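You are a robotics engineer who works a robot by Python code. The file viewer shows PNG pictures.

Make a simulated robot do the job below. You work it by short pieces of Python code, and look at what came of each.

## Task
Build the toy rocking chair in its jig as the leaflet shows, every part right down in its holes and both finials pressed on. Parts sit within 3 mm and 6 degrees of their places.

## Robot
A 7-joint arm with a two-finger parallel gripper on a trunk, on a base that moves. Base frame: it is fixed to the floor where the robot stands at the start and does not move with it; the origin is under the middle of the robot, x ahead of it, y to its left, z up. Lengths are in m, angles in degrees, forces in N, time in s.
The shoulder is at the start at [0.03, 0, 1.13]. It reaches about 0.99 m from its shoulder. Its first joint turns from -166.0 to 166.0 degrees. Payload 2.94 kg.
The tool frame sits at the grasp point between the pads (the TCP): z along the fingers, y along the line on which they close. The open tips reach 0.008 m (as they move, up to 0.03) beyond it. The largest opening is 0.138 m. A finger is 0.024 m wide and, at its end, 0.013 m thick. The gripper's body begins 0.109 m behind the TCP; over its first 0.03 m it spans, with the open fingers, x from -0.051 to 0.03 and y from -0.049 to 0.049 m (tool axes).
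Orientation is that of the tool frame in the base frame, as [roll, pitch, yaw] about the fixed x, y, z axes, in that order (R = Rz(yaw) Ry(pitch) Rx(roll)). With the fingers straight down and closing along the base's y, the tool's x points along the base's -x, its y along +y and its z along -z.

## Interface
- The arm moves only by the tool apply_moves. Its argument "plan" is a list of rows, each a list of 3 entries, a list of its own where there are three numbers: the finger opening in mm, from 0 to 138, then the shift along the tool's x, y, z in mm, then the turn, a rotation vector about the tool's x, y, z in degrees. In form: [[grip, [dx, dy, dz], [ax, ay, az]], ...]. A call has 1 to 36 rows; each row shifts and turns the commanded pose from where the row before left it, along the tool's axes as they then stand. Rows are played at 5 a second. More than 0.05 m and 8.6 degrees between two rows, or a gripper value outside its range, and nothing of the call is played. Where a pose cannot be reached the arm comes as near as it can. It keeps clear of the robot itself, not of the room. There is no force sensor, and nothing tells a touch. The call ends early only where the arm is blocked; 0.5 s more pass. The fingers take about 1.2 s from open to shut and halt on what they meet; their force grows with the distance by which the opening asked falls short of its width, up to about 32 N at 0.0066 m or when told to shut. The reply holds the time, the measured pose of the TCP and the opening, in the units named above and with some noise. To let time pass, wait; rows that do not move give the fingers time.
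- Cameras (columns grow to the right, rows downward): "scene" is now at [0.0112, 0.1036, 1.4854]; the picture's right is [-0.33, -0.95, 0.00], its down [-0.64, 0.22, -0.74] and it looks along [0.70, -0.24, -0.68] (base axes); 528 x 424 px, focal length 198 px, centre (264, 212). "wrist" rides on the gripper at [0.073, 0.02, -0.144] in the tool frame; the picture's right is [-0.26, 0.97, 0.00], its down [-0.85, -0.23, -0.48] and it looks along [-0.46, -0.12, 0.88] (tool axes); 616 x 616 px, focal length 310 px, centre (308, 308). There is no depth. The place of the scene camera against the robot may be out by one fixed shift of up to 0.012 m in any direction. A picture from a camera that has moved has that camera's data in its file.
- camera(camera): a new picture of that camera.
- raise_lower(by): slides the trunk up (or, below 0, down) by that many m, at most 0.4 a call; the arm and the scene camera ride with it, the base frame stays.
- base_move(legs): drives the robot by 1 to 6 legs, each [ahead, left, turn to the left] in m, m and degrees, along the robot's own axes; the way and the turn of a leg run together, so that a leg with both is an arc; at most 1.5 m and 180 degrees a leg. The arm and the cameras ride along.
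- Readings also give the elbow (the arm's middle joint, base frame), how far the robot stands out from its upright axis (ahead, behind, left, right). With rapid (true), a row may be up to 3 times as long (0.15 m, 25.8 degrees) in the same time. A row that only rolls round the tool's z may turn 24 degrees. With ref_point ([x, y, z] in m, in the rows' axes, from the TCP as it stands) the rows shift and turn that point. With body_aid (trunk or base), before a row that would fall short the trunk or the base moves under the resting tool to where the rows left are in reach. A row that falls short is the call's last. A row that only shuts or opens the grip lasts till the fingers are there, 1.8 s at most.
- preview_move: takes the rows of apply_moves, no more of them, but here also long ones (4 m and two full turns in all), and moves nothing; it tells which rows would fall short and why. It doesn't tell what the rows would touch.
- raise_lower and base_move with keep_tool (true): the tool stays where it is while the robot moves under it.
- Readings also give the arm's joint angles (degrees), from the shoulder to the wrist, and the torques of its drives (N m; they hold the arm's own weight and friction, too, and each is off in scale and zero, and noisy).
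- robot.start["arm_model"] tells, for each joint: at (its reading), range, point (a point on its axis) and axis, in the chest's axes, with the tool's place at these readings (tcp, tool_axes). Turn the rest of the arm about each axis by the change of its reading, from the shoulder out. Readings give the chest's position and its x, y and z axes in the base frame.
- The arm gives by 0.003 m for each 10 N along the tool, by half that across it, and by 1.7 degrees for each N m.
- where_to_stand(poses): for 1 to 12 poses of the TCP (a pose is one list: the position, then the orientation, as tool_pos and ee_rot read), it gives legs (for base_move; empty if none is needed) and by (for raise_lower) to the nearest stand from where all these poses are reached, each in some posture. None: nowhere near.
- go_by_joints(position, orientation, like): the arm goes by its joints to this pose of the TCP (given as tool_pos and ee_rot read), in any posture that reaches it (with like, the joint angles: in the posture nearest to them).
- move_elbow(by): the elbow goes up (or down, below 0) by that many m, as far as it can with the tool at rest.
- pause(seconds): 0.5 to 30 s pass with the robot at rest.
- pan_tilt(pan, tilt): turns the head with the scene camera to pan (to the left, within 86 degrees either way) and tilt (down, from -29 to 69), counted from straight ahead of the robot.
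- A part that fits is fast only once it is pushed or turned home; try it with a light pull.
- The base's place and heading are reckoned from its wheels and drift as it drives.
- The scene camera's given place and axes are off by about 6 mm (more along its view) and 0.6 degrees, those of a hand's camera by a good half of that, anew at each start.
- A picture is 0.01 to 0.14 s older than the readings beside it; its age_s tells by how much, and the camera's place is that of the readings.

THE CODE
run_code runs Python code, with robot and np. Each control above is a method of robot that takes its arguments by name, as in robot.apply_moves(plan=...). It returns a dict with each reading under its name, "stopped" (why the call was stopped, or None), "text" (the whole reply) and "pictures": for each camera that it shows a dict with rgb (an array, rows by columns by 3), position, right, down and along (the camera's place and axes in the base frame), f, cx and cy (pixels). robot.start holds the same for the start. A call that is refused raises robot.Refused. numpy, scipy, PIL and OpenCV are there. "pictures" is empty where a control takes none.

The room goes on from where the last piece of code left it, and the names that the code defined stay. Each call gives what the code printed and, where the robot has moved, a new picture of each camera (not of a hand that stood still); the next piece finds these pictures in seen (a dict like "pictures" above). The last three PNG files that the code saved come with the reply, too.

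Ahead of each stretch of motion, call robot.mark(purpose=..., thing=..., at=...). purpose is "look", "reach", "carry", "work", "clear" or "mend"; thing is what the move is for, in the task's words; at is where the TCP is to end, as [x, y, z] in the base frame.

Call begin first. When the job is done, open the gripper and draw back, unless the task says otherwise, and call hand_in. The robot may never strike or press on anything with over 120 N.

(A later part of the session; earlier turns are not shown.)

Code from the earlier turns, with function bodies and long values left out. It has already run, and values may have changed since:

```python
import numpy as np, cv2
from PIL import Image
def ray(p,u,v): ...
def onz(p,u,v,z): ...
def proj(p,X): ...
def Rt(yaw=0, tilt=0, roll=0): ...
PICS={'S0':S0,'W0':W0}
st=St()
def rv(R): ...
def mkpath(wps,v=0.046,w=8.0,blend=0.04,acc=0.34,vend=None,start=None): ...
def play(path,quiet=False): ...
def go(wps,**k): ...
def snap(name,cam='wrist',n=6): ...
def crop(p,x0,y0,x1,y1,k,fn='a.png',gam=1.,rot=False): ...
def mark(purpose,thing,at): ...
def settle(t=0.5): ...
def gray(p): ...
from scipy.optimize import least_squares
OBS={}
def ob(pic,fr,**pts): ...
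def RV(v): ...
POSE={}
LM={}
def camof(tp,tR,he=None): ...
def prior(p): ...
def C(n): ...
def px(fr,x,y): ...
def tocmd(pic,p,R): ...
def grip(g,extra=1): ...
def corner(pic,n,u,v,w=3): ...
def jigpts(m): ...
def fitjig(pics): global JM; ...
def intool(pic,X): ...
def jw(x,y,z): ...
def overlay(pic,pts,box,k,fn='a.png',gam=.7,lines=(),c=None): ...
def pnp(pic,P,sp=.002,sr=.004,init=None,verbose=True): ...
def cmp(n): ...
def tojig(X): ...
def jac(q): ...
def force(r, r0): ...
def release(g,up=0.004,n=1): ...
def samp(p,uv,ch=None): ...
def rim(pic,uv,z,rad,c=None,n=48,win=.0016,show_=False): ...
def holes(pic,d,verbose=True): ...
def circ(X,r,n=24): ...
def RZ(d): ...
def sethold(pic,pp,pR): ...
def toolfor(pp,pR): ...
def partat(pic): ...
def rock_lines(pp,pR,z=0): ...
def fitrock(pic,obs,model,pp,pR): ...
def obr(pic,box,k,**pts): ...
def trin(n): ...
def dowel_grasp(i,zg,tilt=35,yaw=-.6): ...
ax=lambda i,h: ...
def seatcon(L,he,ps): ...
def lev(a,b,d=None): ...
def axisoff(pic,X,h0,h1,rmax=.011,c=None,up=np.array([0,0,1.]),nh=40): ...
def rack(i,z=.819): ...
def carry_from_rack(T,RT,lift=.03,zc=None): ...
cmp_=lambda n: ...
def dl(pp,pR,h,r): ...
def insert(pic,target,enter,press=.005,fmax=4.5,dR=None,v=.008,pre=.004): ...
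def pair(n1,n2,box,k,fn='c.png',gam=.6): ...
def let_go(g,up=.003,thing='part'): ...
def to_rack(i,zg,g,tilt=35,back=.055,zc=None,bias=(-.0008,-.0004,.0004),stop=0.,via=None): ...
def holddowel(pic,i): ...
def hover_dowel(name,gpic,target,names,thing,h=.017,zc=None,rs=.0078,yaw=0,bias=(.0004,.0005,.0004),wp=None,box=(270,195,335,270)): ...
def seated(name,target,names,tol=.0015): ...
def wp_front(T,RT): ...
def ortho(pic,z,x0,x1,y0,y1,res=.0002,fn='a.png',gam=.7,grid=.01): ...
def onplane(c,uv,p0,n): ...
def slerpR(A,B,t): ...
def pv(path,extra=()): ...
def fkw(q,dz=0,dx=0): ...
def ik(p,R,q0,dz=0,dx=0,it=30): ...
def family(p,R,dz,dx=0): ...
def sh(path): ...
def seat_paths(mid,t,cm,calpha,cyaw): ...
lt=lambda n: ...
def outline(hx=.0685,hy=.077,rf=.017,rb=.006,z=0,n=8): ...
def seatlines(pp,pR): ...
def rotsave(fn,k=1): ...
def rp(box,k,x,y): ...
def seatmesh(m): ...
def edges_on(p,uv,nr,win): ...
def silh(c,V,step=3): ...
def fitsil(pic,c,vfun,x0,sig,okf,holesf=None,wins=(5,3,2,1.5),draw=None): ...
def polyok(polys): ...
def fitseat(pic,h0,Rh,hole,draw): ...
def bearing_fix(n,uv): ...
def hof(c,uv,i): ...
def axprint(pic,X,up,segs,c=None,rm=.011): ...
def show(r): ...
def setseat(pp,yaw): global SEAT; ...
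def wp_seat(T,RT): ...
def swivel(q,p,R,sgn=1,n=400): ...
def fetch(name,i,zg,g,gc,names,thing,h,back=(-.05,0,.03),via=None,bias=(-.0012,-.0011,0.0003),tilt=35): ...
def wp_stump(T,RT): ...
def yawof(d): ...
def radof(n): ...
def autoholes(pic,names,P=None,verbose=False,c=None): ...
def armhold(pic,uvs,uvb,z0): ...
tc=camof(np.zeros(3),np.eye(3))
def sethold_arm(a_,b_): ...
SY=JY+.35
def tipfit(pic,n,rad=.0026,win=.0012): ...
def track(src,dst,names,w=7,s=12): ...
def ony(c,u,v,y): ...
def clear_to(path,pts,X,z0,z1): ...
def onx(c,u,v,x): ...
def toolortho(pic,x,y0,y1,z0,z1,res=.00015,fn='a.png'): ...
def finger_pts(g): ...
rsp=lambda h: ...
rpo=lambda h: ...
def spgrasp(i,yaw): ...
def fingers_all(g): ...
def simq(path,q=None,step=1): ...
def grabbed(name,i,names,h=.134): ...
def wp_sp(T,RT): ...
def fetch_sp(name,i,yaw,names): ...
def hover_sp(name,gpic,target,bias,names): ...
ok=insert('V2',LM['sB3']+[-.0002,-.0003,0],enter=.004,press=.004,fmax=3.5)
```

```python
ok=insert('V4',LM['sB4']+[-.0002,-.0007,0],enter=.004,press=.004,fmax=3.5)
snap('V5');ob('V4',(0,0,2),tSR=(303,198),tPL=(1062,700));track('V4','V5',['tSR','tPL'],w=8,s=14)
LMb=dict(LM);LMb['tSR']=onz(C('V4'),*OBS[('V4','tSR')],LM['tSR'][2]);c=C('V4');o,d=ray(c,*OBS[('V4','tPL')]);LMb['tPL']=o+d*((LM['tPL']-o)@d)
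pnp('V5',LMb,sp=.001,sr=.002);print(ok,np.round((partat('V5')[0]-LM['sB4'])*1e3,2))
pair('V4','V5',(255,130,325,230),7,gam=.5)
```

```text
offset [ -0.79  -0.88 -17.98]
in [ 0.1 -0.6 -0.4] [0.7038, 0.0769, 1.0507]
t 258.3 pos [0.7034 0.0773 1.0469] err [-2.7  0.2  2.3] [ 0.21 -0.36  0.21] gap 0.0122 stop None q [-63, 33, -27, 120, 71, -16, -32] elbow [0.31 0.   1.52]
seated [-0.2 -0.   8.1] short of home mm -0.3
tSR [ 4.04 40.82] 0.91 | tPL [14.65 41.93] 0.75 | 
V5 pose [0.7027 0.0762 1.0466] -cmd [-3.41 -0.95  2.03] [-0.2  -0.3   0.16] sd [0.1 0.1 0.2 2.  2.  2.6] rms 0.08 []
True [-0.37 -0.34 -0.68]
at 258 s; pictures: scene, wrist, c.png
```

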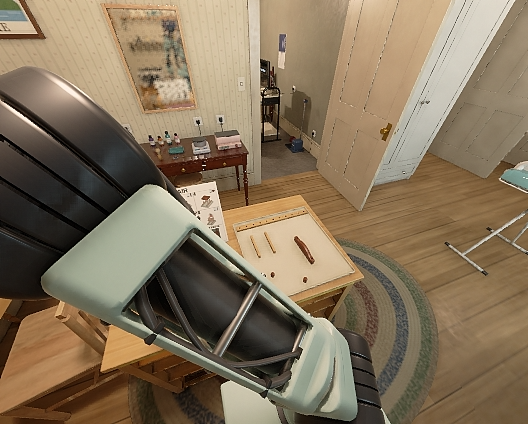

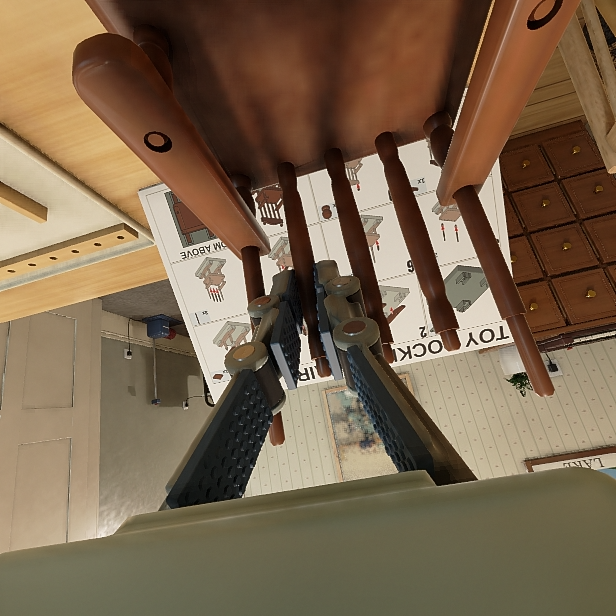

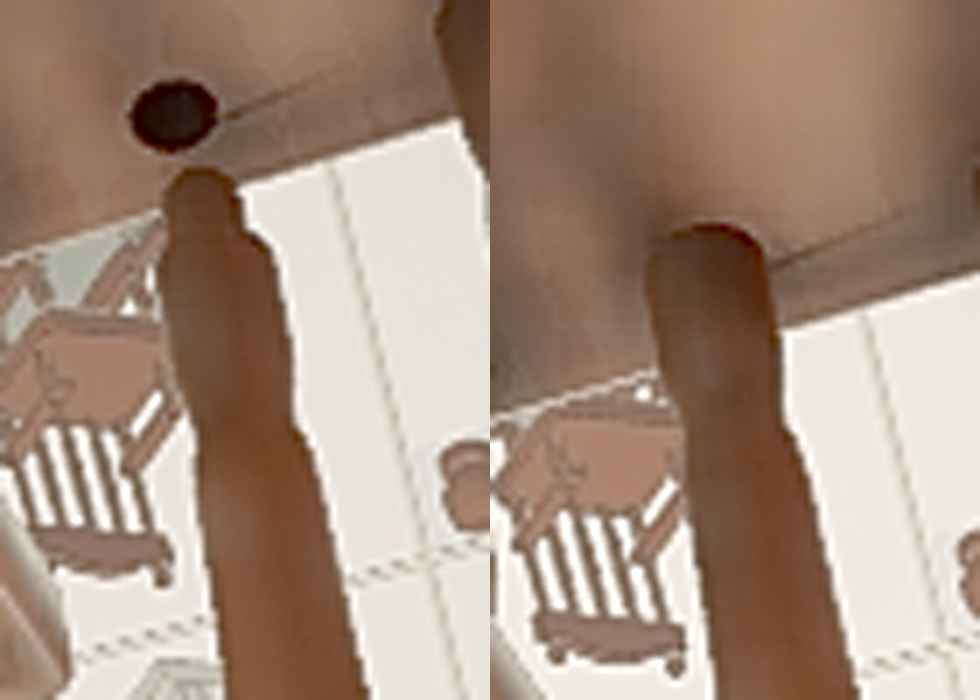

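```python
cen=(LM['crestA']+LM['crestB'])/2
best=[]
for k,p in PICS.items():
    if p['rgb'].shape[0]!=616: continue
    try: c=C(k)
    except Exception: continue
    d=(cen-c['position'])@c['along']
    if d<.05: continue
    uv=proj(c,np.array([LM['crestA'],LM['crestB']]))
    if uv.min()>5 and uv[:,0].max()<611 and uv[:,1].max()<470: best.append((round(float(np.linalg.norm(cen-c['position'])),3),k,np.round(uv).astype(int).tolist()))
print(sorted(best)[:12])
ims=[]
for d,k,uv in sorted(best)[:3]+[(0,'B4',np.round(proj(C('B4'),np.array([LM['crestA'],LM['crestB']]))).astype(int).tolist())]:
    uv=np.array(uv);m=uv.mean(0).astype(int);w=int(np.abs(uv[0]-uv[1]).max()*.75+10);x0,y0=max(0,m[0]-w),max(0,m[1]-w)
    crop(PICS[k],x0,y0,x0+2*w,y0+2*w,500/(2*w),'a.png',.6);a=np.array(Image.open('a.png'));b=np.zeros((500,500,3),np.uint8);b[:min(500,a.shape[0]),:min(500,a.shape[1])]=a[:500,:500];ims.append(b)
Image.fromarray(np.vstack([np.hstack(ims[:2]),np.hstack(ims[2:4])])).save('a.png')
```

```text
[(0.477, 'W1', [[345, 292], [368, 360]]), (0.605, 'W0', [[263, 397], [289, 444]]), (0.789, 'B6', [[339, 415], [391, 404]]), (0.795, 'B5', [[338, 409], [390, 398]]), (0.825, 'B4', [[334, 382], [382, 371]]), (0.843, 'B3', [[331, 367], [378, 355]])]
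at 258 s; pictures: a.png
```

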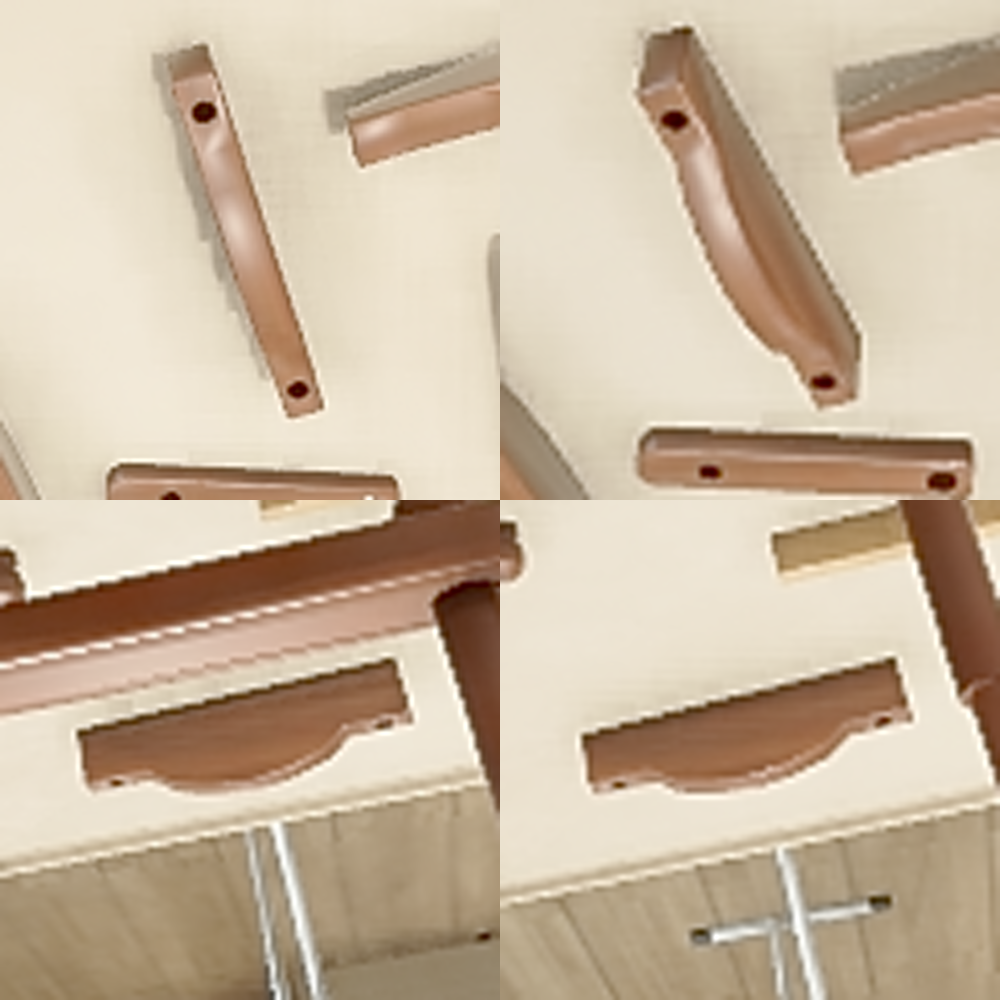

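```python
RG=Rt(3.85,0);TG=np.array([cen[0],cen[1],.848]);pre=TG+[0,0,.045]
p=st.p+[0,0,.003];R_=st.R
wps=[(p+[-.047,0,.012],None,18,.02),((.665,-.06,1.075),Rt(2,45),30),((.69,-.22,1.04),Rt(-2,30),40),((.67,-.41,.97),Rt(3,6),44),(pre+[0,0,.02],RG,44),(pre,RG,44,.025)];bl=[.012,.06,.06,.04,.01]
path=mkpath(wps,blend=bl,start=(p,R_,18));t=pv([(p,R_,18)]+path);print(t);q=simq(path,step=2)
```

```text
(18, 'every row is in reach')
[[-65, 31, -29, 122, 74, -16, -34], [-67, 26, -28, 129, 71, -19, -31], [-52, 18, -25, 137, 42, -19, -16], [-29, 16, -17, 138, 16, -13, -4], [3, 18, 2, 132, -5, -1, 4], [30, 26, 18, 122, -12, 13, -4], [39, 35, 20, 109, -14, 28, -14], [40, 47, 17, 96, -18, 38, -19], [40, 52, 15, 92, -19, 38, -19]]
at 258 s; pictures: scene, wrist
```

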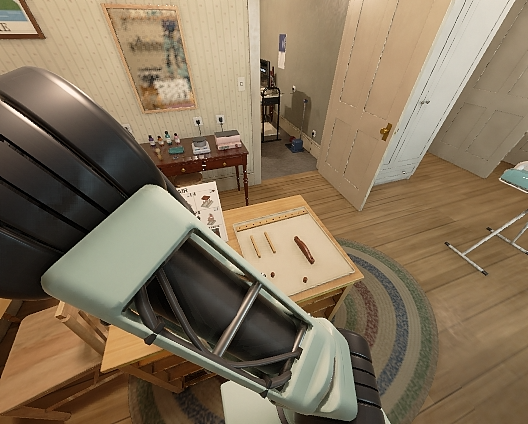

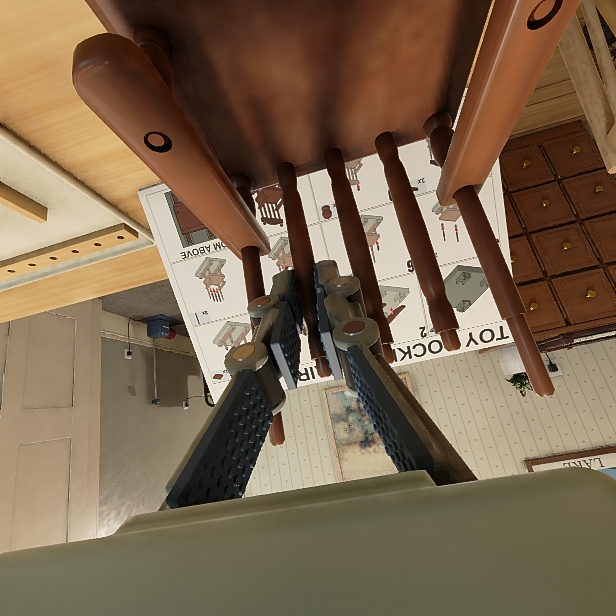

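```python
let_go(17.5,.003,'spindle')
wps[0]=(wps[0][0],None,17.5,.02)
path=mkpath(wps,blend=bl)
mark('reach','crest rail',TG);play(path);settle();snap('C0')
autoholes('C0',['rk%d'%i for i in range(11)]+['crestA','crestB'],verbose=True)
```

```text
t 263.4 pos [ 0.6565 -0.4514  0.8916] err [-2.  -2.6 -1.4] [0.19 0.11 0.15] gap 0.0436 stop None q [41, 53, 17, 93, -22, 38, -18] elbow [ 0.43 -0.38  1.42]
rk0 [-0.9  0.6] r 4.12 e 0.12 | rk1 [-0.9  0.4] r 4.12 e 0.11 | rk2 [-0.4  0.1] r 4.19 e 0.11 | rk3 [-0.5  0.1] r 4.22 e 0.14 | rk4 [-1.8 -0.6] r 4.62 e 0.11 | rk5 [-0.5  0.1] r 4.26 e 0.15 | rk6 [-0.3 -0. ] r 4.04 e 0.09 | rk7 [-0.3  0.2] r 4.07 e 0.11 | rk8 [-0.5 -0.2] r 4.02 e 0.1 | rk9 [-0.4 -0. ] r 4.18 e 0.11 | rk10 [-0.6 -0. ] r 4.22 e 0.13 | crestA [-1.2  0.2] r 4.4 e 0.07 | crestB [-0.5  0.5] r 4.14 e 0.09 | C0 ['rk0', 'rk1', 'rk2', 'rk3', 'rk4', 'rk5', 'rk6', 'rk7', 'rk8', 'rk9', 'rk10', 'crestA', 'crestB']
at 264 s; pictures: scene, wrist
```

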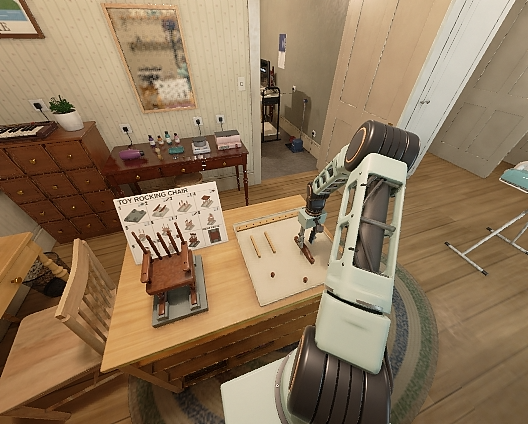

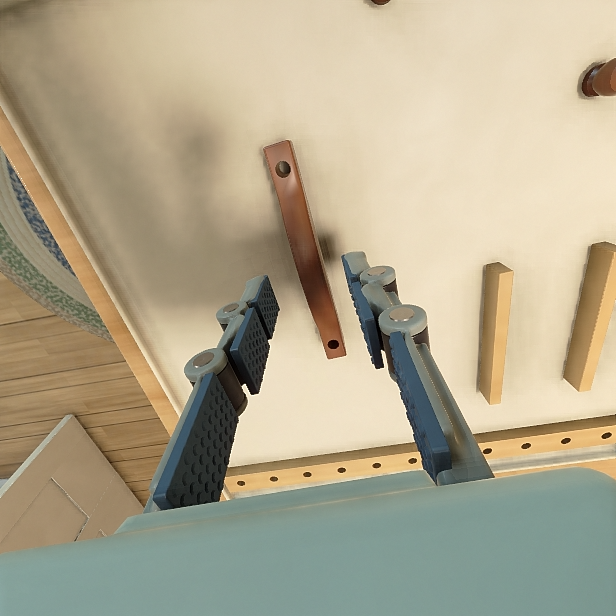

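```python
OBS.pop(('C0','rk4'))
P={k:v for k,v in LM.items() if k.startswith('rk')}
pnp('C0',P,sp=.001,sr=.002);c=C('C0')
A=onz(c,*OBS[('C0','crestA')],.8345);B=onz(c,*OBS[('C0','crestB')],.8345);print(A,B,np.linalg.norm(A-B),np.degrees(np.arctan2(*(B-A)[[1,0]])))
ortho('C0',.8345,.575,.745,-.475,-.42,res=.00018,fn='a.png')
```

```text
C0 pose [ 0.6568 -0.4506  0.8919] -cmd [-1.67 -1.76 -1.1 ] [0.15 0.13 0.14] sd [0.4 0.5 0.5 1.1 1.8 1.6] rms 0.13 []
[ 0.5945 -0.4539  0.8345] [ 0.7227 -0.4449  0.8345] 0.1285397229472086 4.030166254886869
at 264 s; pictures: a.png
```

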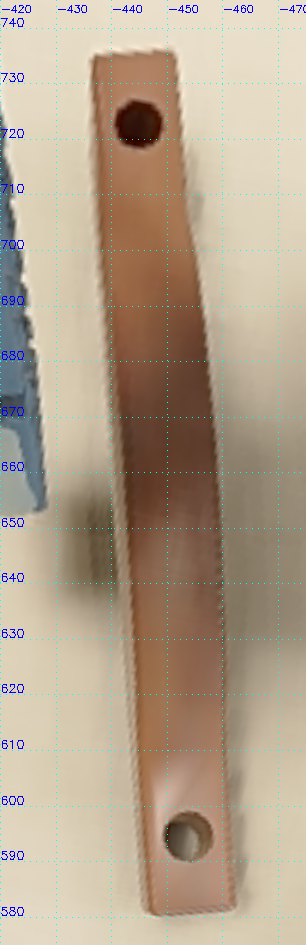

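```python
TG=np.array([*((A+B)/2)[:2],.848]);RG=Rt(4.03,0);Tc,Rc=tocmd('C0',TG,RG);r0=st.last
r=play(mkpath([(Tc,Rc,36)],v=.02)+[(Tc,Rc,4)]*2);print(force(r,r0))
snap('C1');autoholes('C1',['rk%d'%i for i in range(11)],verbose=True);pnp('C1',P,sp=.001,sr=.002)
LM['crestA']=A;LM['crestB']=B;autoholes('C1',['crestA','crestB'],verbose=True)
crop(PICS['C1'],230,110,400,400,3.2,'a.png',.6)
```

```text
t 266.0 pos [ 0.6587 -0.4477  0.8469] err [-1.5 -0.1 -2.2] [-0.15  0.11  0.11] gap 0.0162 stop None q [39, 58, 14, 91, -23, 34, -17] elbow [ 0.45 -0.38  1.39]
[ 0.5 -0.1 -1. ]
rk1 [-0.7  0.5] r 4.84 e 0.05 | rk2 [5.6 1.1] r 4.45 e 0.03 | rk3 [-1.5 -0.8] r 4.74 e 0.05 | rk4 [-1.4 -0.2] r 4.59 e 0.18 | rk5 [-0.7 -1.5] r 4.82 e 0.02 | rk6 [-1.2 -0.8] r 4.66 e 0.06 | rk7 [1.3 0.1] r 3.98 e 0.02 | rk8 [-0.6 -1. ] r 4.52 e 0.08 | rk9 [0.7 0.2] r 4.86 e 0.07 | rk10 [1.2 2.2] r 4.01 e 0.06 | C1 ['rk1', 'rk2', 'rk3', '-rk4', 'rk5', 'rk6', 'rk7', 'rk8', 'rk9', 'rk10']
C1 pose [ 0.6575 -0.4481  0.848 ] -cmd [-2.75 -0.5  -1.09] [-0.22  0.17 -0.04] sd [0.6 0.6 0.5 1.6 1.9 1.8] rms 1.74 [('rk2', [-6.2, -1.0]), ('rk3', [1.1, 0.9]), ('rk5', [0.5, 1.5]), ('rk6', [1.1, 0.7]), ('rk7', [-1.1, -0.2]), ('rk8', [0.8, 0.9]), ('rk10', [-0.6, -2.4])]
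crestA [ 1.1 -4.4] r 4.46 e 0.04 | crestB [ 1.  -1.7] r 4.24 e 0.09 | C1 ['crestA', 'crestB']
at 266 s; pictures: scene, wrist, a.png
```

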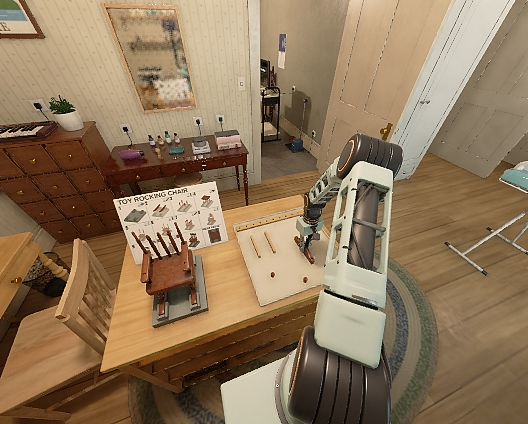

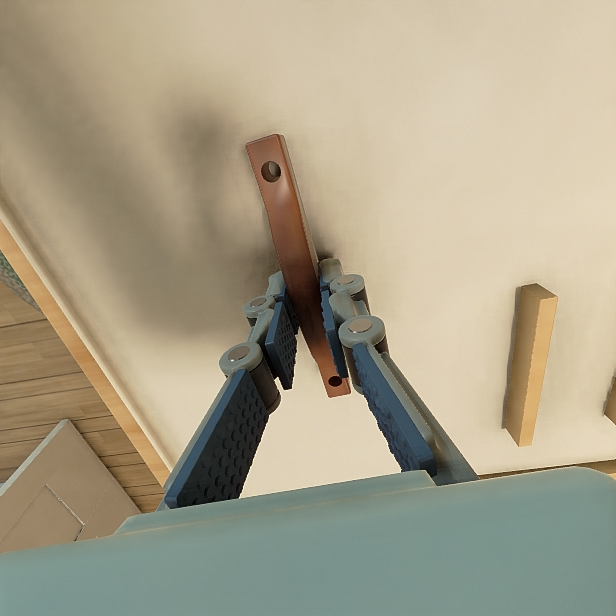

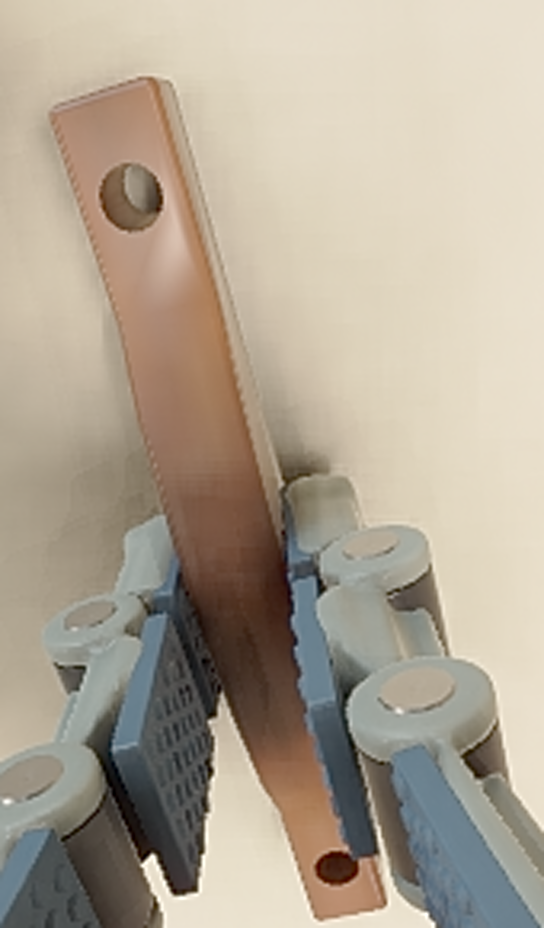

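```python
for k in [k for k in OBS if k[0]=='C1' and k[1].startswith('rk')]: OBS.pop(k)
POSE.pop('C1');a0,A0=prior(PICS['C1']);up=A0.T@[0,0,1.];print(up)
def railhold(uvA,uvB,up):
    o,dA=ray(tc,*uvA);o,dB=ray(tc,*uvB);a=dA/(-dA@up);b=dB/(-dB@up);k=.128/np.linalg.norm(a-b);a=o+a*k;b=o+b*k
    y=(b-a)/.128;return a,b,((a+b)/2,np.c_[np.cross(y,up),y,up])
a_,b_,st.hold=railhold(OBS[('C1','crestA')],OBS[('C1','crestB')],up);print(a_*1e3,b_*1e3,st.hold)
RH=.0280
T,RT=toolfor(LM['sB3']+[0,0,.1624+RH+.008],RZ(SY));print(T,yawof(RT));T=T+[.002,.0015,.0015]
p=st.p;R_=st.R
wps=[(p+[0,0,.04],None,None,.02),((.67,-.33,1.02),slerpR(R_,RT,.25),None),((.70,-.10,1.185),slerpR(R_,RT,.8),None),((T[0],T[1]-.02,T[2]+.022),RT,None),(T,RT,None,.018)];bl=[.015,.07,.07,.018]
path=mkpath(wps,blend=bl);print(pv(path));simq(path,step=2)
fine=mkpath(wps,v=.005,w=1,blend=bl)
pts=[st.hold[0]+st.hold[1]@[x,y,-RH] for x in(-.008,.008) for y in np.linspace(-.078,.078,14)]
print('clear of the right post',clear_to(fine[:-12],pts,LM['sB5'],.947,1.1094),'left',clear_to(fine[:-12],pts,LM['sB1'],.947,1.1094))
```

```text
[ 0.0014 -0.0052 -1.    ]
[64.9446 -0.2057 12.5042] [-63.055    0.0253  12.3229] (array([ 0.0009, -0.0001,  0.0124]), array([[-0.0018, -1.    ,  0.0014],
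       [-1.    ,  0.0018, -0.0052],
       [ 0.0052, -0.0014, -1.    ]]))
[0.7173 0.1089 1.1578] [-90.3206 179.6798 -15.3964]
(19, 'every row is in reach')
[[40, 56, 15, 91, -22, 35, -17], [40, 50, 18, 95, -22, 39, -19], [38, 41, 23, 100, -22, 43, -23], [36, 34, 29, 102, -21, 50, -28], [32, 30, 35, 100, -21, 56, -34], [28, 29, 41, 95, -21, 64, -41], [20, 30, 45, 87, -22, 72, -45], [9, 36, 46, 78, -26, 76, -44], [-2, 43, 46, 67, -30, 81, -45], [-6, 46, 45, 65, -32, 80, -43]]
clear of the right post 32.7 left 44.7
at 266 s; pictures: scene, wrist
```

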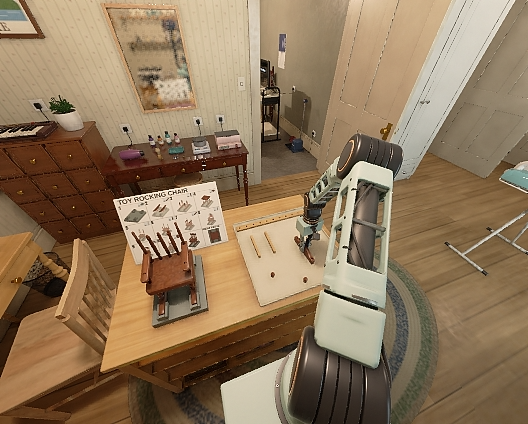

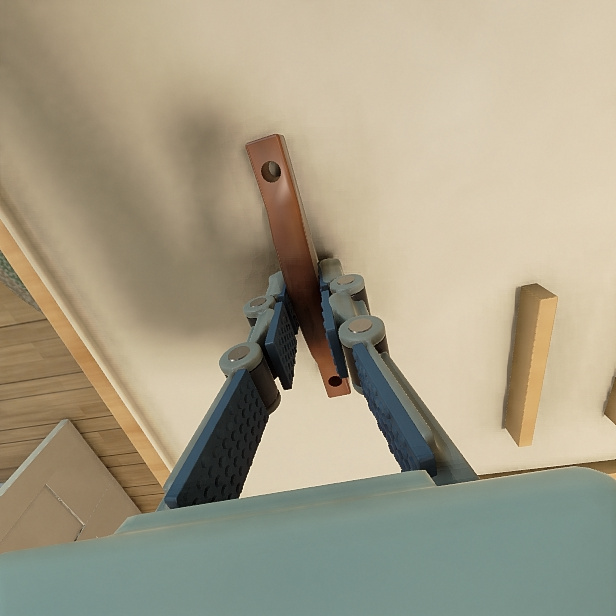

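```python
up=np.array([.0014,0,-1.]);up/=np.linalg.norm(up)
a_,b_,st.hold=railhold(OBS[('C1','crestA')],OBS[('C1','crestB')],up)
T,RT=toolfor(LM['sB3']+[0,0.0002,.1624+RH+.008],RZ(SY));T=T+[.002,.0015,.0015]
wps=[(p+[0,0,.04],None,None,.02),((.67,-.33,1.02),slerpR(R_,RT,.25),None),((.70,-.10,1.185),slerpR(R_,RT,.8),None),((T[0],T[1]-.02,T[2]+.022),RT,None),(T,RT,None,.018)]
mark('carry','crest rail',T-[0,0,.047]);go(wps,blend=bl);settle();snap('C2')
overlay('C2',[LM[k] for k in ['tPR','tSL','tSR','tPL','shR','shL','jFR','jFL','jBR']],(120,100,450,430),3,'a.png')
```

```text
t 270.3 pos [0.7168 0.1097 1.1572] err [-2.5 -0.9 -2.1] [-0.02 -0.2   0.02] gap 0.0162 stop None q [-6, 45, 44, 66, -31, 79, -43] elbow [ 0.46 -0.13  1.46]
at 271 s; pictures: scene, wrist, a.png
```

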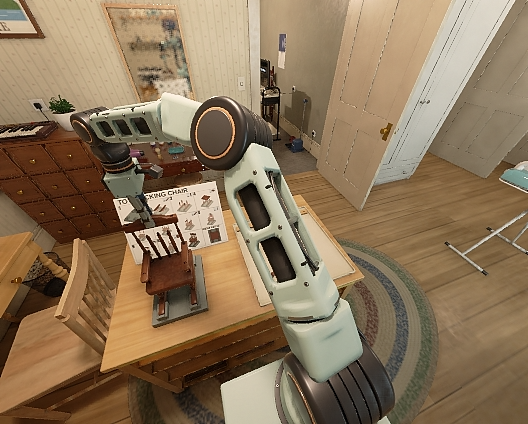

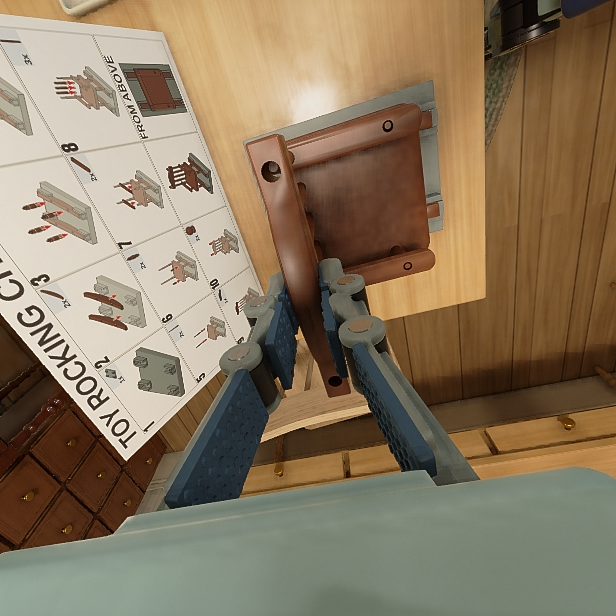

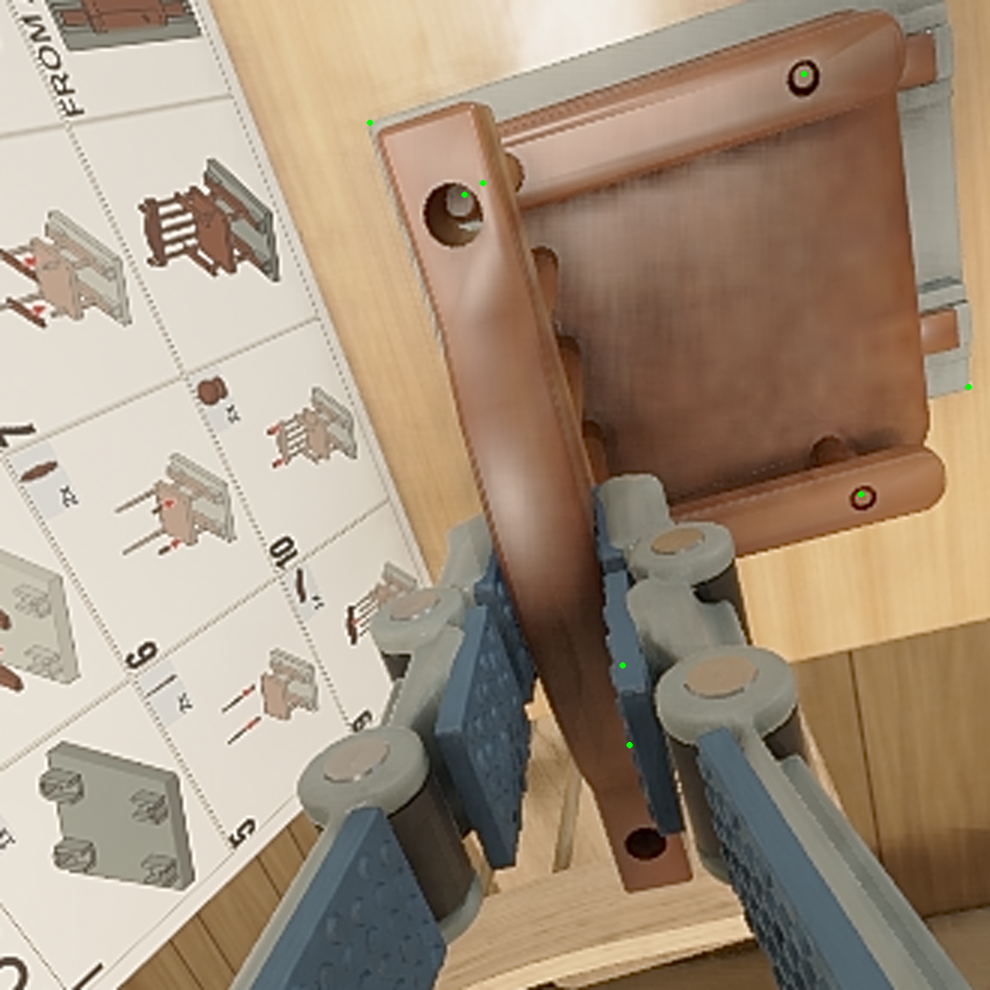

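```python
def tiles(pic,cs,w=10,k=16,fn='a.png',gam=.55):
    a=[]
    for u,v in cs:
        x0,y0=int(u)-w,int(v)-w;crop(PICS[pic],x0,y0,x0+2*w,y0+2*w,k,fn,gam);a.append(np.array(Image.open(fn)));print((x0,y0,k),end=' ')
    print();Image.fromarray(np.hstack(a)).save(fn)
c=C('C2')
tiles('C2',[(272,170),proj(c,LM['tSR']),proj(c,LM['tSL'])],w=13,k=13)
tiles('V2',[proj(C('V2'),LM[n]) for n in('tSR','tSL','tPL')],w=15,k=11,fn='b.png')
tiles('V0',[proj(C('V0'),LM[n])+d for n,d in(('tSR',0),('tSL',0),('tPR',0))],w=15,k=11,fn='c.png')
```

```text
(259, 157, 13) (375, 111, 13) (394, 251, 13) 
(67, 109, 11) Traceback (most recent call last):
  File "code155", line 8, in <module>
    tiles('V2',[proj(C('V2'),LM[n]) for n in('tSR','tSL','tPL')],w=15,k=11,fn='b.png')
    ~~~~~^^^^^^^^^^^^^^^^^^^^^^^^^^^^^^^^^^^^^^^^^^^^^^^^^^^^^^^^^^^^^^^^^^^^^^^^^^^^^
  File "code155", line 4, in tiles
    x0,y0=int(u)-w,int(v)-w;crop(PICS[pic],x0,y0,x0+2*w,y0+2*w,k,fn,gam);a.append(np.array(Image.open(fn)));print((x0,y0,k),end=' ')
                            ~~~~^^^^^^^^^^^^^^^^^^^^^^^^^^^^^^^^^^^^^^^^
  File "code7", line 66, in crop
    a=cv2.resize((a**gam).astype(np.float32),None,fx=k,fy=k,interpolation=cv2.INTER_CUBIC)
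cv2.error: OpenCV(4.12.0) /io/opencv/modules/imgproc/src/resize.cpp:4208: error: (-215:Assertion failed) !ssize.empty() in function 'resize'
at 271 s; pictures: a.png, b.png
```

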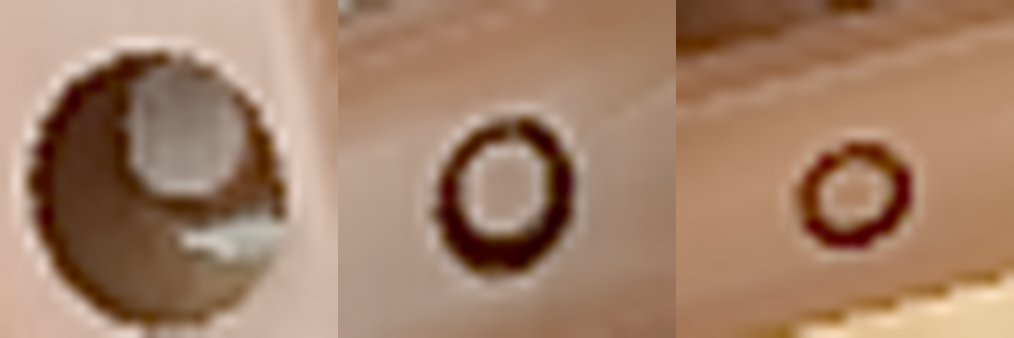

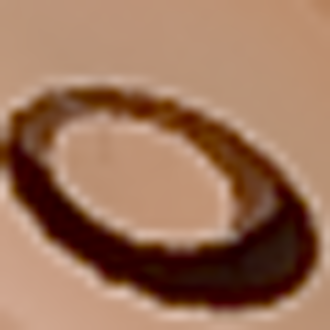

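```python
TL={}
def tiles(items,w=14,k=9,fn='a.png',gam=.55,cols=4):
    a=[]
    for j,(pic,n,uv) in enumerate(items):
        u,v=proj(C(pic),LM[n]) if uv is None else uv
        x0,y0=int(u)-w,int(v)-w;im=np.pad(PICS[pic]['rgb'],((60,60),(60,60),(0,0)),mode='edge')[y0+60:y0+60+2*w,x0+60:x0+60+2*w]
        im=(np.clip(cv2.resize(((np.clip(im,0,255)/255)**gam).astype(np.float32),None,fx=k,fy=k,interpolation=cv2.INTER_CUBIC),0,1)*255).astype(np.uint8).copy()
        cv2.putText(im,pic+' '+n,(2,14),0,.45,(0,0,255));a.append(im);TL[(pic,n)]=(x0-(j%cols)*2*w,y0-(j//cols)*2*w,k)
    while len(a)%cols: a.append(a[0]*0)
    Image.fromarray(np.vstack([np.hstack(a[i:i+cols]) for i in range(0,len(a),cols)])).save(fn)
def click(d):
    for (pic,n),(X,Y) in d.items(): OBS[(pic,n)]=px(TL[(pic,n)],X,Y)
LM['tP2']=LM['sB2']+[0,0,.134];LM['tP3']=LM['sB3']+[0,0,.134];LM['tP4']=LM['sB4']+[0,0,.134]
tiles([('V0','tSR',None),('V0','tSL',None),('V0','shR',None),('V0','shL',None),('V2','tSR',None),('V2','tSL',None),('V2','shR',None),('V2','shL',None),('V4','tSR',None),('V4','shL',None),('V4','tPL',None),('V2','tPL',None),('V0','tPR',None),('V4','tP2',None),('V4','tP3',None),('V2','tP2',None)])
```

```text
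at 271 s; pictures: a.png
```

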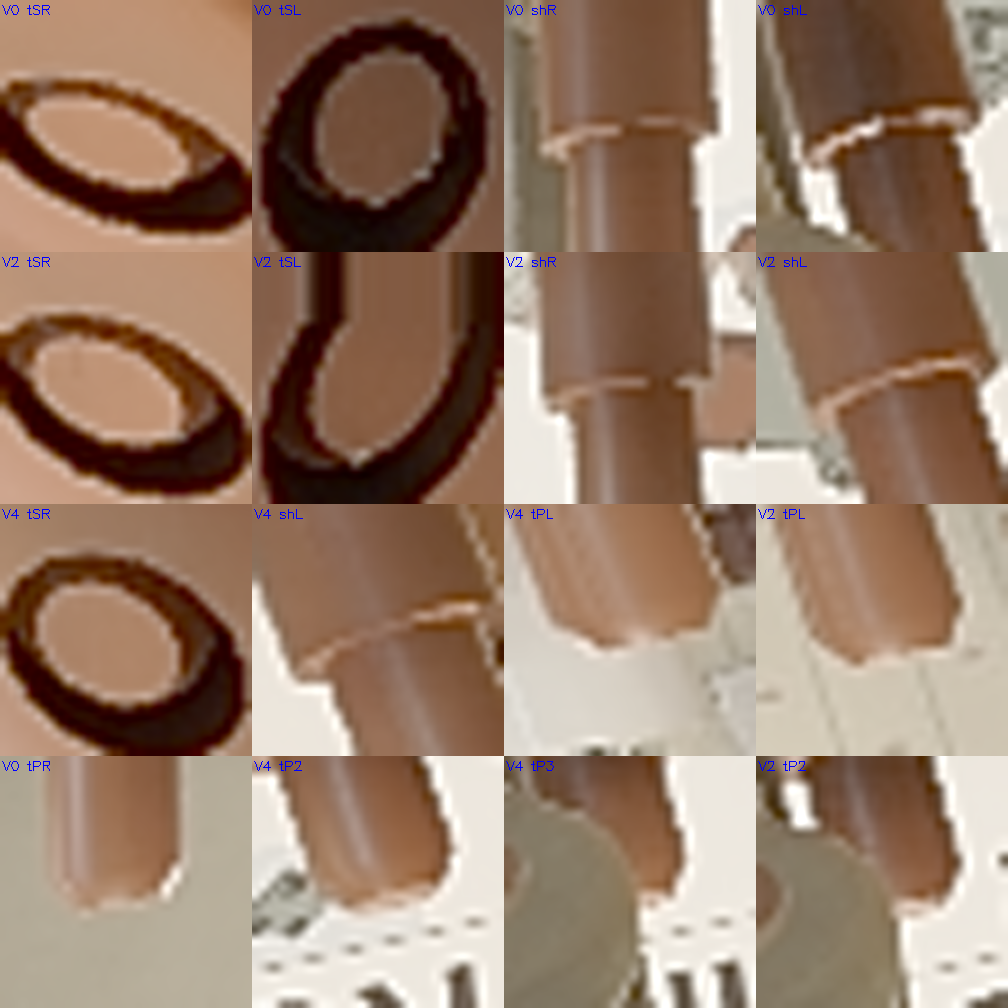

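```python
click({('V0','tSR'):(106,143),('V2','tSR'):(108,390),('V4','tSR'):(108,645),('V0','tSL'):(381,126),('V0','shR'):(630,141),('V2','shR'):(627,394),('V0','shL'):(893,140),('V2','shL'):(903,390),('V4','shL'):(392,642),('V4','tPL'):(647,641),('V2','tPL'):(893,657),('V0','tPR'):(117,903)})
OBS[('C2','tPR')]=px((259,157,13),184,131);OBS[('C2','tSR')]=px((375,111,13),503-338,188);OBS[('C2','tSL')]=px((394,251,13),853-676,193)
def bundle(pics,free,fixed,sl=.0012):
    ob_=[(p,n) for (p,n) in OBS if p in pics and(n in free or n in fixed)];pri=[prior(PICS[p]) for p in pics];m=len(pics)
    def un(x):
        return {p:(pri[i][0]+x[6*i:6*i+3],RV(x[6*i+3:6*i+6])@pri[i][1]) for i,p in enumerate(pics)},{**{n:LM[n] for n in fixed},**{n:LM[n]+x[6*m+3*j:6*m+3*j+3] for j,n in enumerate(free)}}
    def res(x):
        Ps,L=un(x);cs={p:camof(*Ps[p]) for p in pics}
        return np.r_[(x[:6*m].reshape(m,6)/np.r_[[.0012]*3,[.002]*3]).ravel(),x[6*m:]/sl,np.ravel([(proj(cs[p],L[n])-OBS[(p,n)])/.3 for p,n in ob_])]
    so=least_squares(res,np.zeros(6*m+3*len(free)),loss='soft_l1',x_scale=1e-3);Ps,L=un(so.x);sd=np.sqrt(np.diag(np.linalg.inv(so.jac.T@so.jac)))
    e=so.fun[6*m+3*len(free):].reshape(-1,2)*.3;print('rms',np.sqrt((e**2).mean()).round(2),[(o,np.round(x,1).tolist()) for o,x in zip(ob_,e) if abs(x).max()>.7])
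    for j,n in enumerate(free): print(n,np.round((L[n]-LM[n])*1e3,2),np.round(sd[6*m+3*j:6*m+3*j+3]*1e3,2))
    POSE.update(Ps);return L,sd
L,sd=bundle(['V0','V2','V4','C2'],['tSR','tSL','shR','shL','tPR','tPL'],['sB2','sB3','sB4'])
print(sd[18:24]*1e3)
def railoff(pic):
    pp,pR=partat(pic)
    for s,n in((-1,'tPR'),(1,'tPL')): print(n,'hole - tip',np.round((pp+pR@[0,s*.064,-RH]-L[n])*1e3,2),end=' ')
    print(np.round(rv(pR),2))
railoff('C2')
holes('C2',{'hA':(*OBS[('C1','crestA')],partat('C2')[0][2],.0044),'hB':(*OBS[('C1','crestB')],partat('C2')[0][2],.0044)});print(OBS[('C1','crestA')],OBS[('C1','crestB')])
```

```text
rms 0.1 []
tSR [-0.06 -0.71  0.49] [0.36 0.35 0.49]
tSL [-0.64 -0.02  0.43] [0.46 0.25 0.63]
shR [ 0.17 -0.46  0.47] [0.92 0.59 0.38]
shL [-0.06  0.16  0.31] [0.8  0.31 0.37]
tPR [ 0.44 -0.67  0.46] [0.57 0.42 0.38]
tPL [-0.65 -0.24  0.59] [1.13 0.48 0.37]
[0.5596 0.4705 0.9279 1.9222 2.0085 2.2621]
tPR hole - tip [-2.66  0.55  6.13] tPL hole - tip [-1.29 -0.03  6.23] [ 0.1  -0.23 -0.34]
hA [271.2 171.9] r 4.38 e 0.05 | hB [335.3 381.4] r 4.29 e 0.09 | 
(np.float64(271.0179782492358), np.float64(171.84461109541957)) (np.float64(335.362417236251), np.float64(381.3195310690058))
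at 271 s; pictures: none, as the robot has not moved
```

```python
r0=st.last
dR=RV(np.radians([-.05,.2,.38]));Rn=dR@st.R;hb=st.hold[0]+st.hold[1]@[0,0,-RH]
p0=st.p+[.0022,-.0003,0]+(st.R@hb-Rn@hb)
r=play(mkpath([(p0+[0,0,-.0025],Rn,None),(p0+[0,0,-.0105],Rn,None)],v=.004,blend=.0015),quiet=True);f=force(r,r0);print(f,r['tool_pos'][2]-r0['tool_pos'][2])
if f[2]<2.:
    r=go([(p0+[0,0,-.0305],Rn,None)],v=.01);print(force(r,r0))
r=settle();print(force(r,r0))
snap('C3');tiles([('C3','tPR',None),('C3','tSR',None),('C3','tSL',None)],w=14,k=12,cols=3)
```

```text
[-0.3 -0.1  0.6] -0.009300000000000086
t 273.2 pos [0.7189 0.1105 1.1277] err [-2.8  0.1 -1.1] [ 0.13 -0.4   0.14] gap 0.0162 stop None q [-6, 47, 43, 68, -31, 76, -43] elbow [ 0.47 -0.13  1.46]
[-0.3 -0.3  0.6]
[ 0.1 -0.2 -0.5]
at 274 s; pictures: scene, wrist, a.png
```

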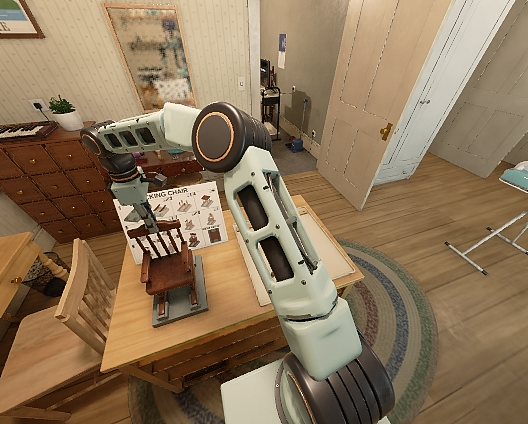

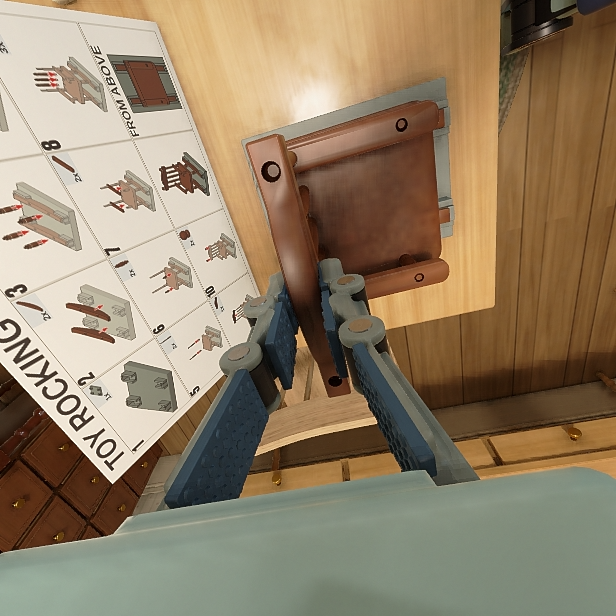

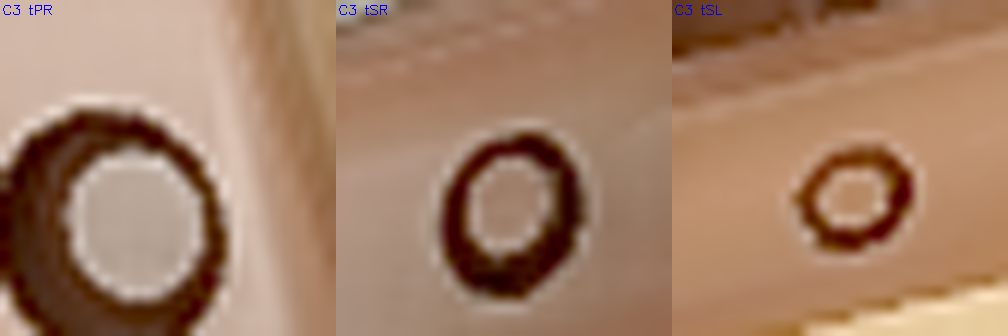

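```python
click({('C3','tPR'):(137,225),('C3','tSR'):(509,205),('C3','tSL'):(854,198)})
t=OBS.pop(('C3','tPR'));LMc={**LM,**L};pnp('C3',LMc,sp=.001,sr=.0015);railoff('C3');print('right tip now',np.round((onz(C('C3'),*t,L['tPR'][2])-L['tPR'])*1e3,2))
OBS[('C3','tPR')]=t
pp,pR=partat('C3');print('bottom centre - sB3',np.round((pp+pR@[0,0,-RH]-LM['sB3'])*1e3,2))
snap('CS3','scene',n=8);crop(PICS['CS3'],115,190,215,290,9,'a.png',.7)
```

```text
C3 pose [0.7186 0.1086 1.1276] -cmd [-3.11 -1.81 -1.22] [ 0.11 -0.41  0.01] sd [0.3 0.3 0.7 1.6 1.5 1.3] rms 0.05 []
tPR hole - tip [  1.37   0.08 -22.75] tPL hole - tip [  1.6   -0.49 -22.75] [ 0.05 -0.21  0.17]
right tip now [0.76 0.14 0.  ]
bottom centre - sB3 [  1.38  -0.33 140.18]
at 274 s; pictures: a.png
```

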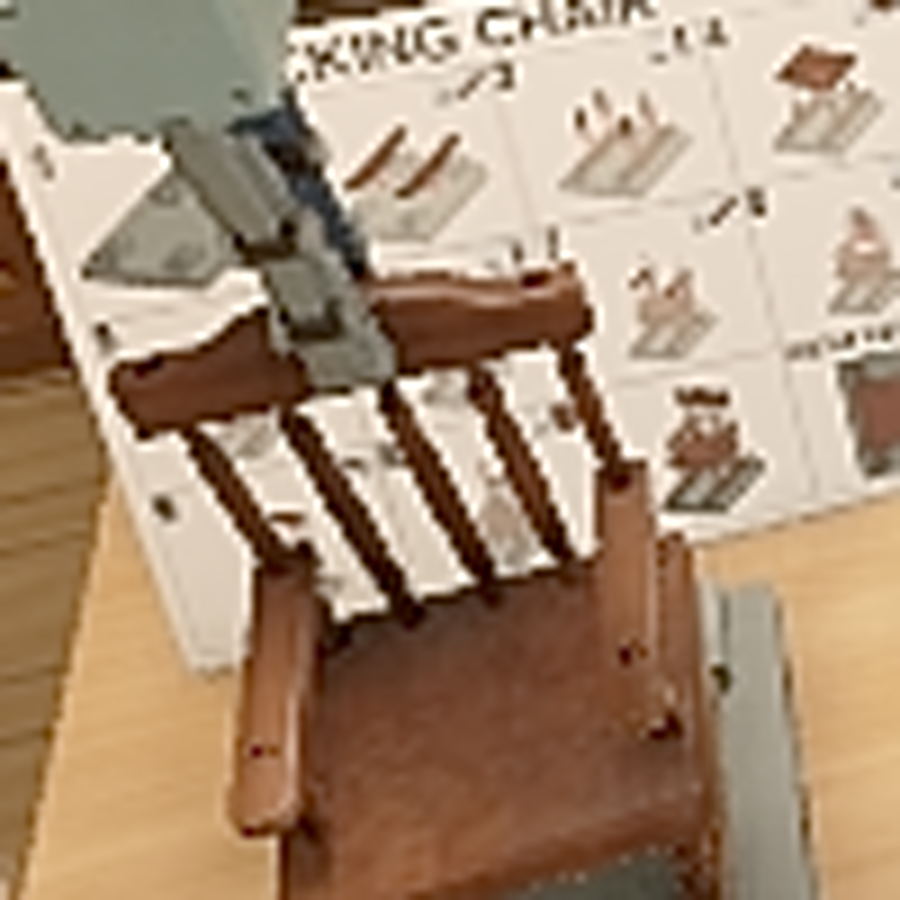

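```python
r0=st.last
p0=st.p+[-.0012,.0001,0];zh=-.0152
r=play(mkpath([(p0+[0,0,-.0025],None,None),(p0+[0,0,-.0105],None,None)],v=.004,blend=.0015),quiet=True);f=force(r,r0);print(f,r['tool_pos'][2]-r0['tool_pos'][2])
if f[2]<2.5:
    r=go([(p0+[0,0,zh-.0055],None,None)],v=.006);print(force(r,r0),r['tool_pos'][2]-r0['tool_pos'][2])
snap('C4');track('C3','C4',['tSR','tSL']);pnp('C4',LMc,sp=.001,sr=.0015);pp,pR=partat('C4');print('bottom centre - sB3',np.round((pp+pR@[0,0,-RH]-LM['sB3'])*1e3,2))
pair('C3','C4',(240,130,360,410),3.4,gam=.6)
snap('CS4','scene',n=8);crop(PICS['CS4'],115,190,215,290,9,'a.png',.7)
```

```text
[-0.2 -0.1  0.6] -0.011499999999999844
t 276.1 pos [0.7188 0.1107 1.112 ] err [-1.7  0.2  3.9] [ 0.03 -0.8   0.04] gap 0.0162 stop None q [-7, 48, 43, 70, -32, 74, -42] elbow [ 0.47 -0.13  1.45]
[-0.1  0.1 10.4] -0.015599999999999836
tSR [ 3.42 -1.81] 0.91 | tSL [3.69 6.13] 0.92 | 
C4 pose [0.7168 0.1096 1.1128] -cmd [-3.66 -0.91  4.67] [ 0.   -0.65 -0.02] sd [0.3 0.3 0.6 1.5 1.5 1.3] rms 0.06 []
bottom centre - sB3 [ -0.2    0.59 125.38]
at 276 s; pictures: scene, wrist, c.png, a.png
```

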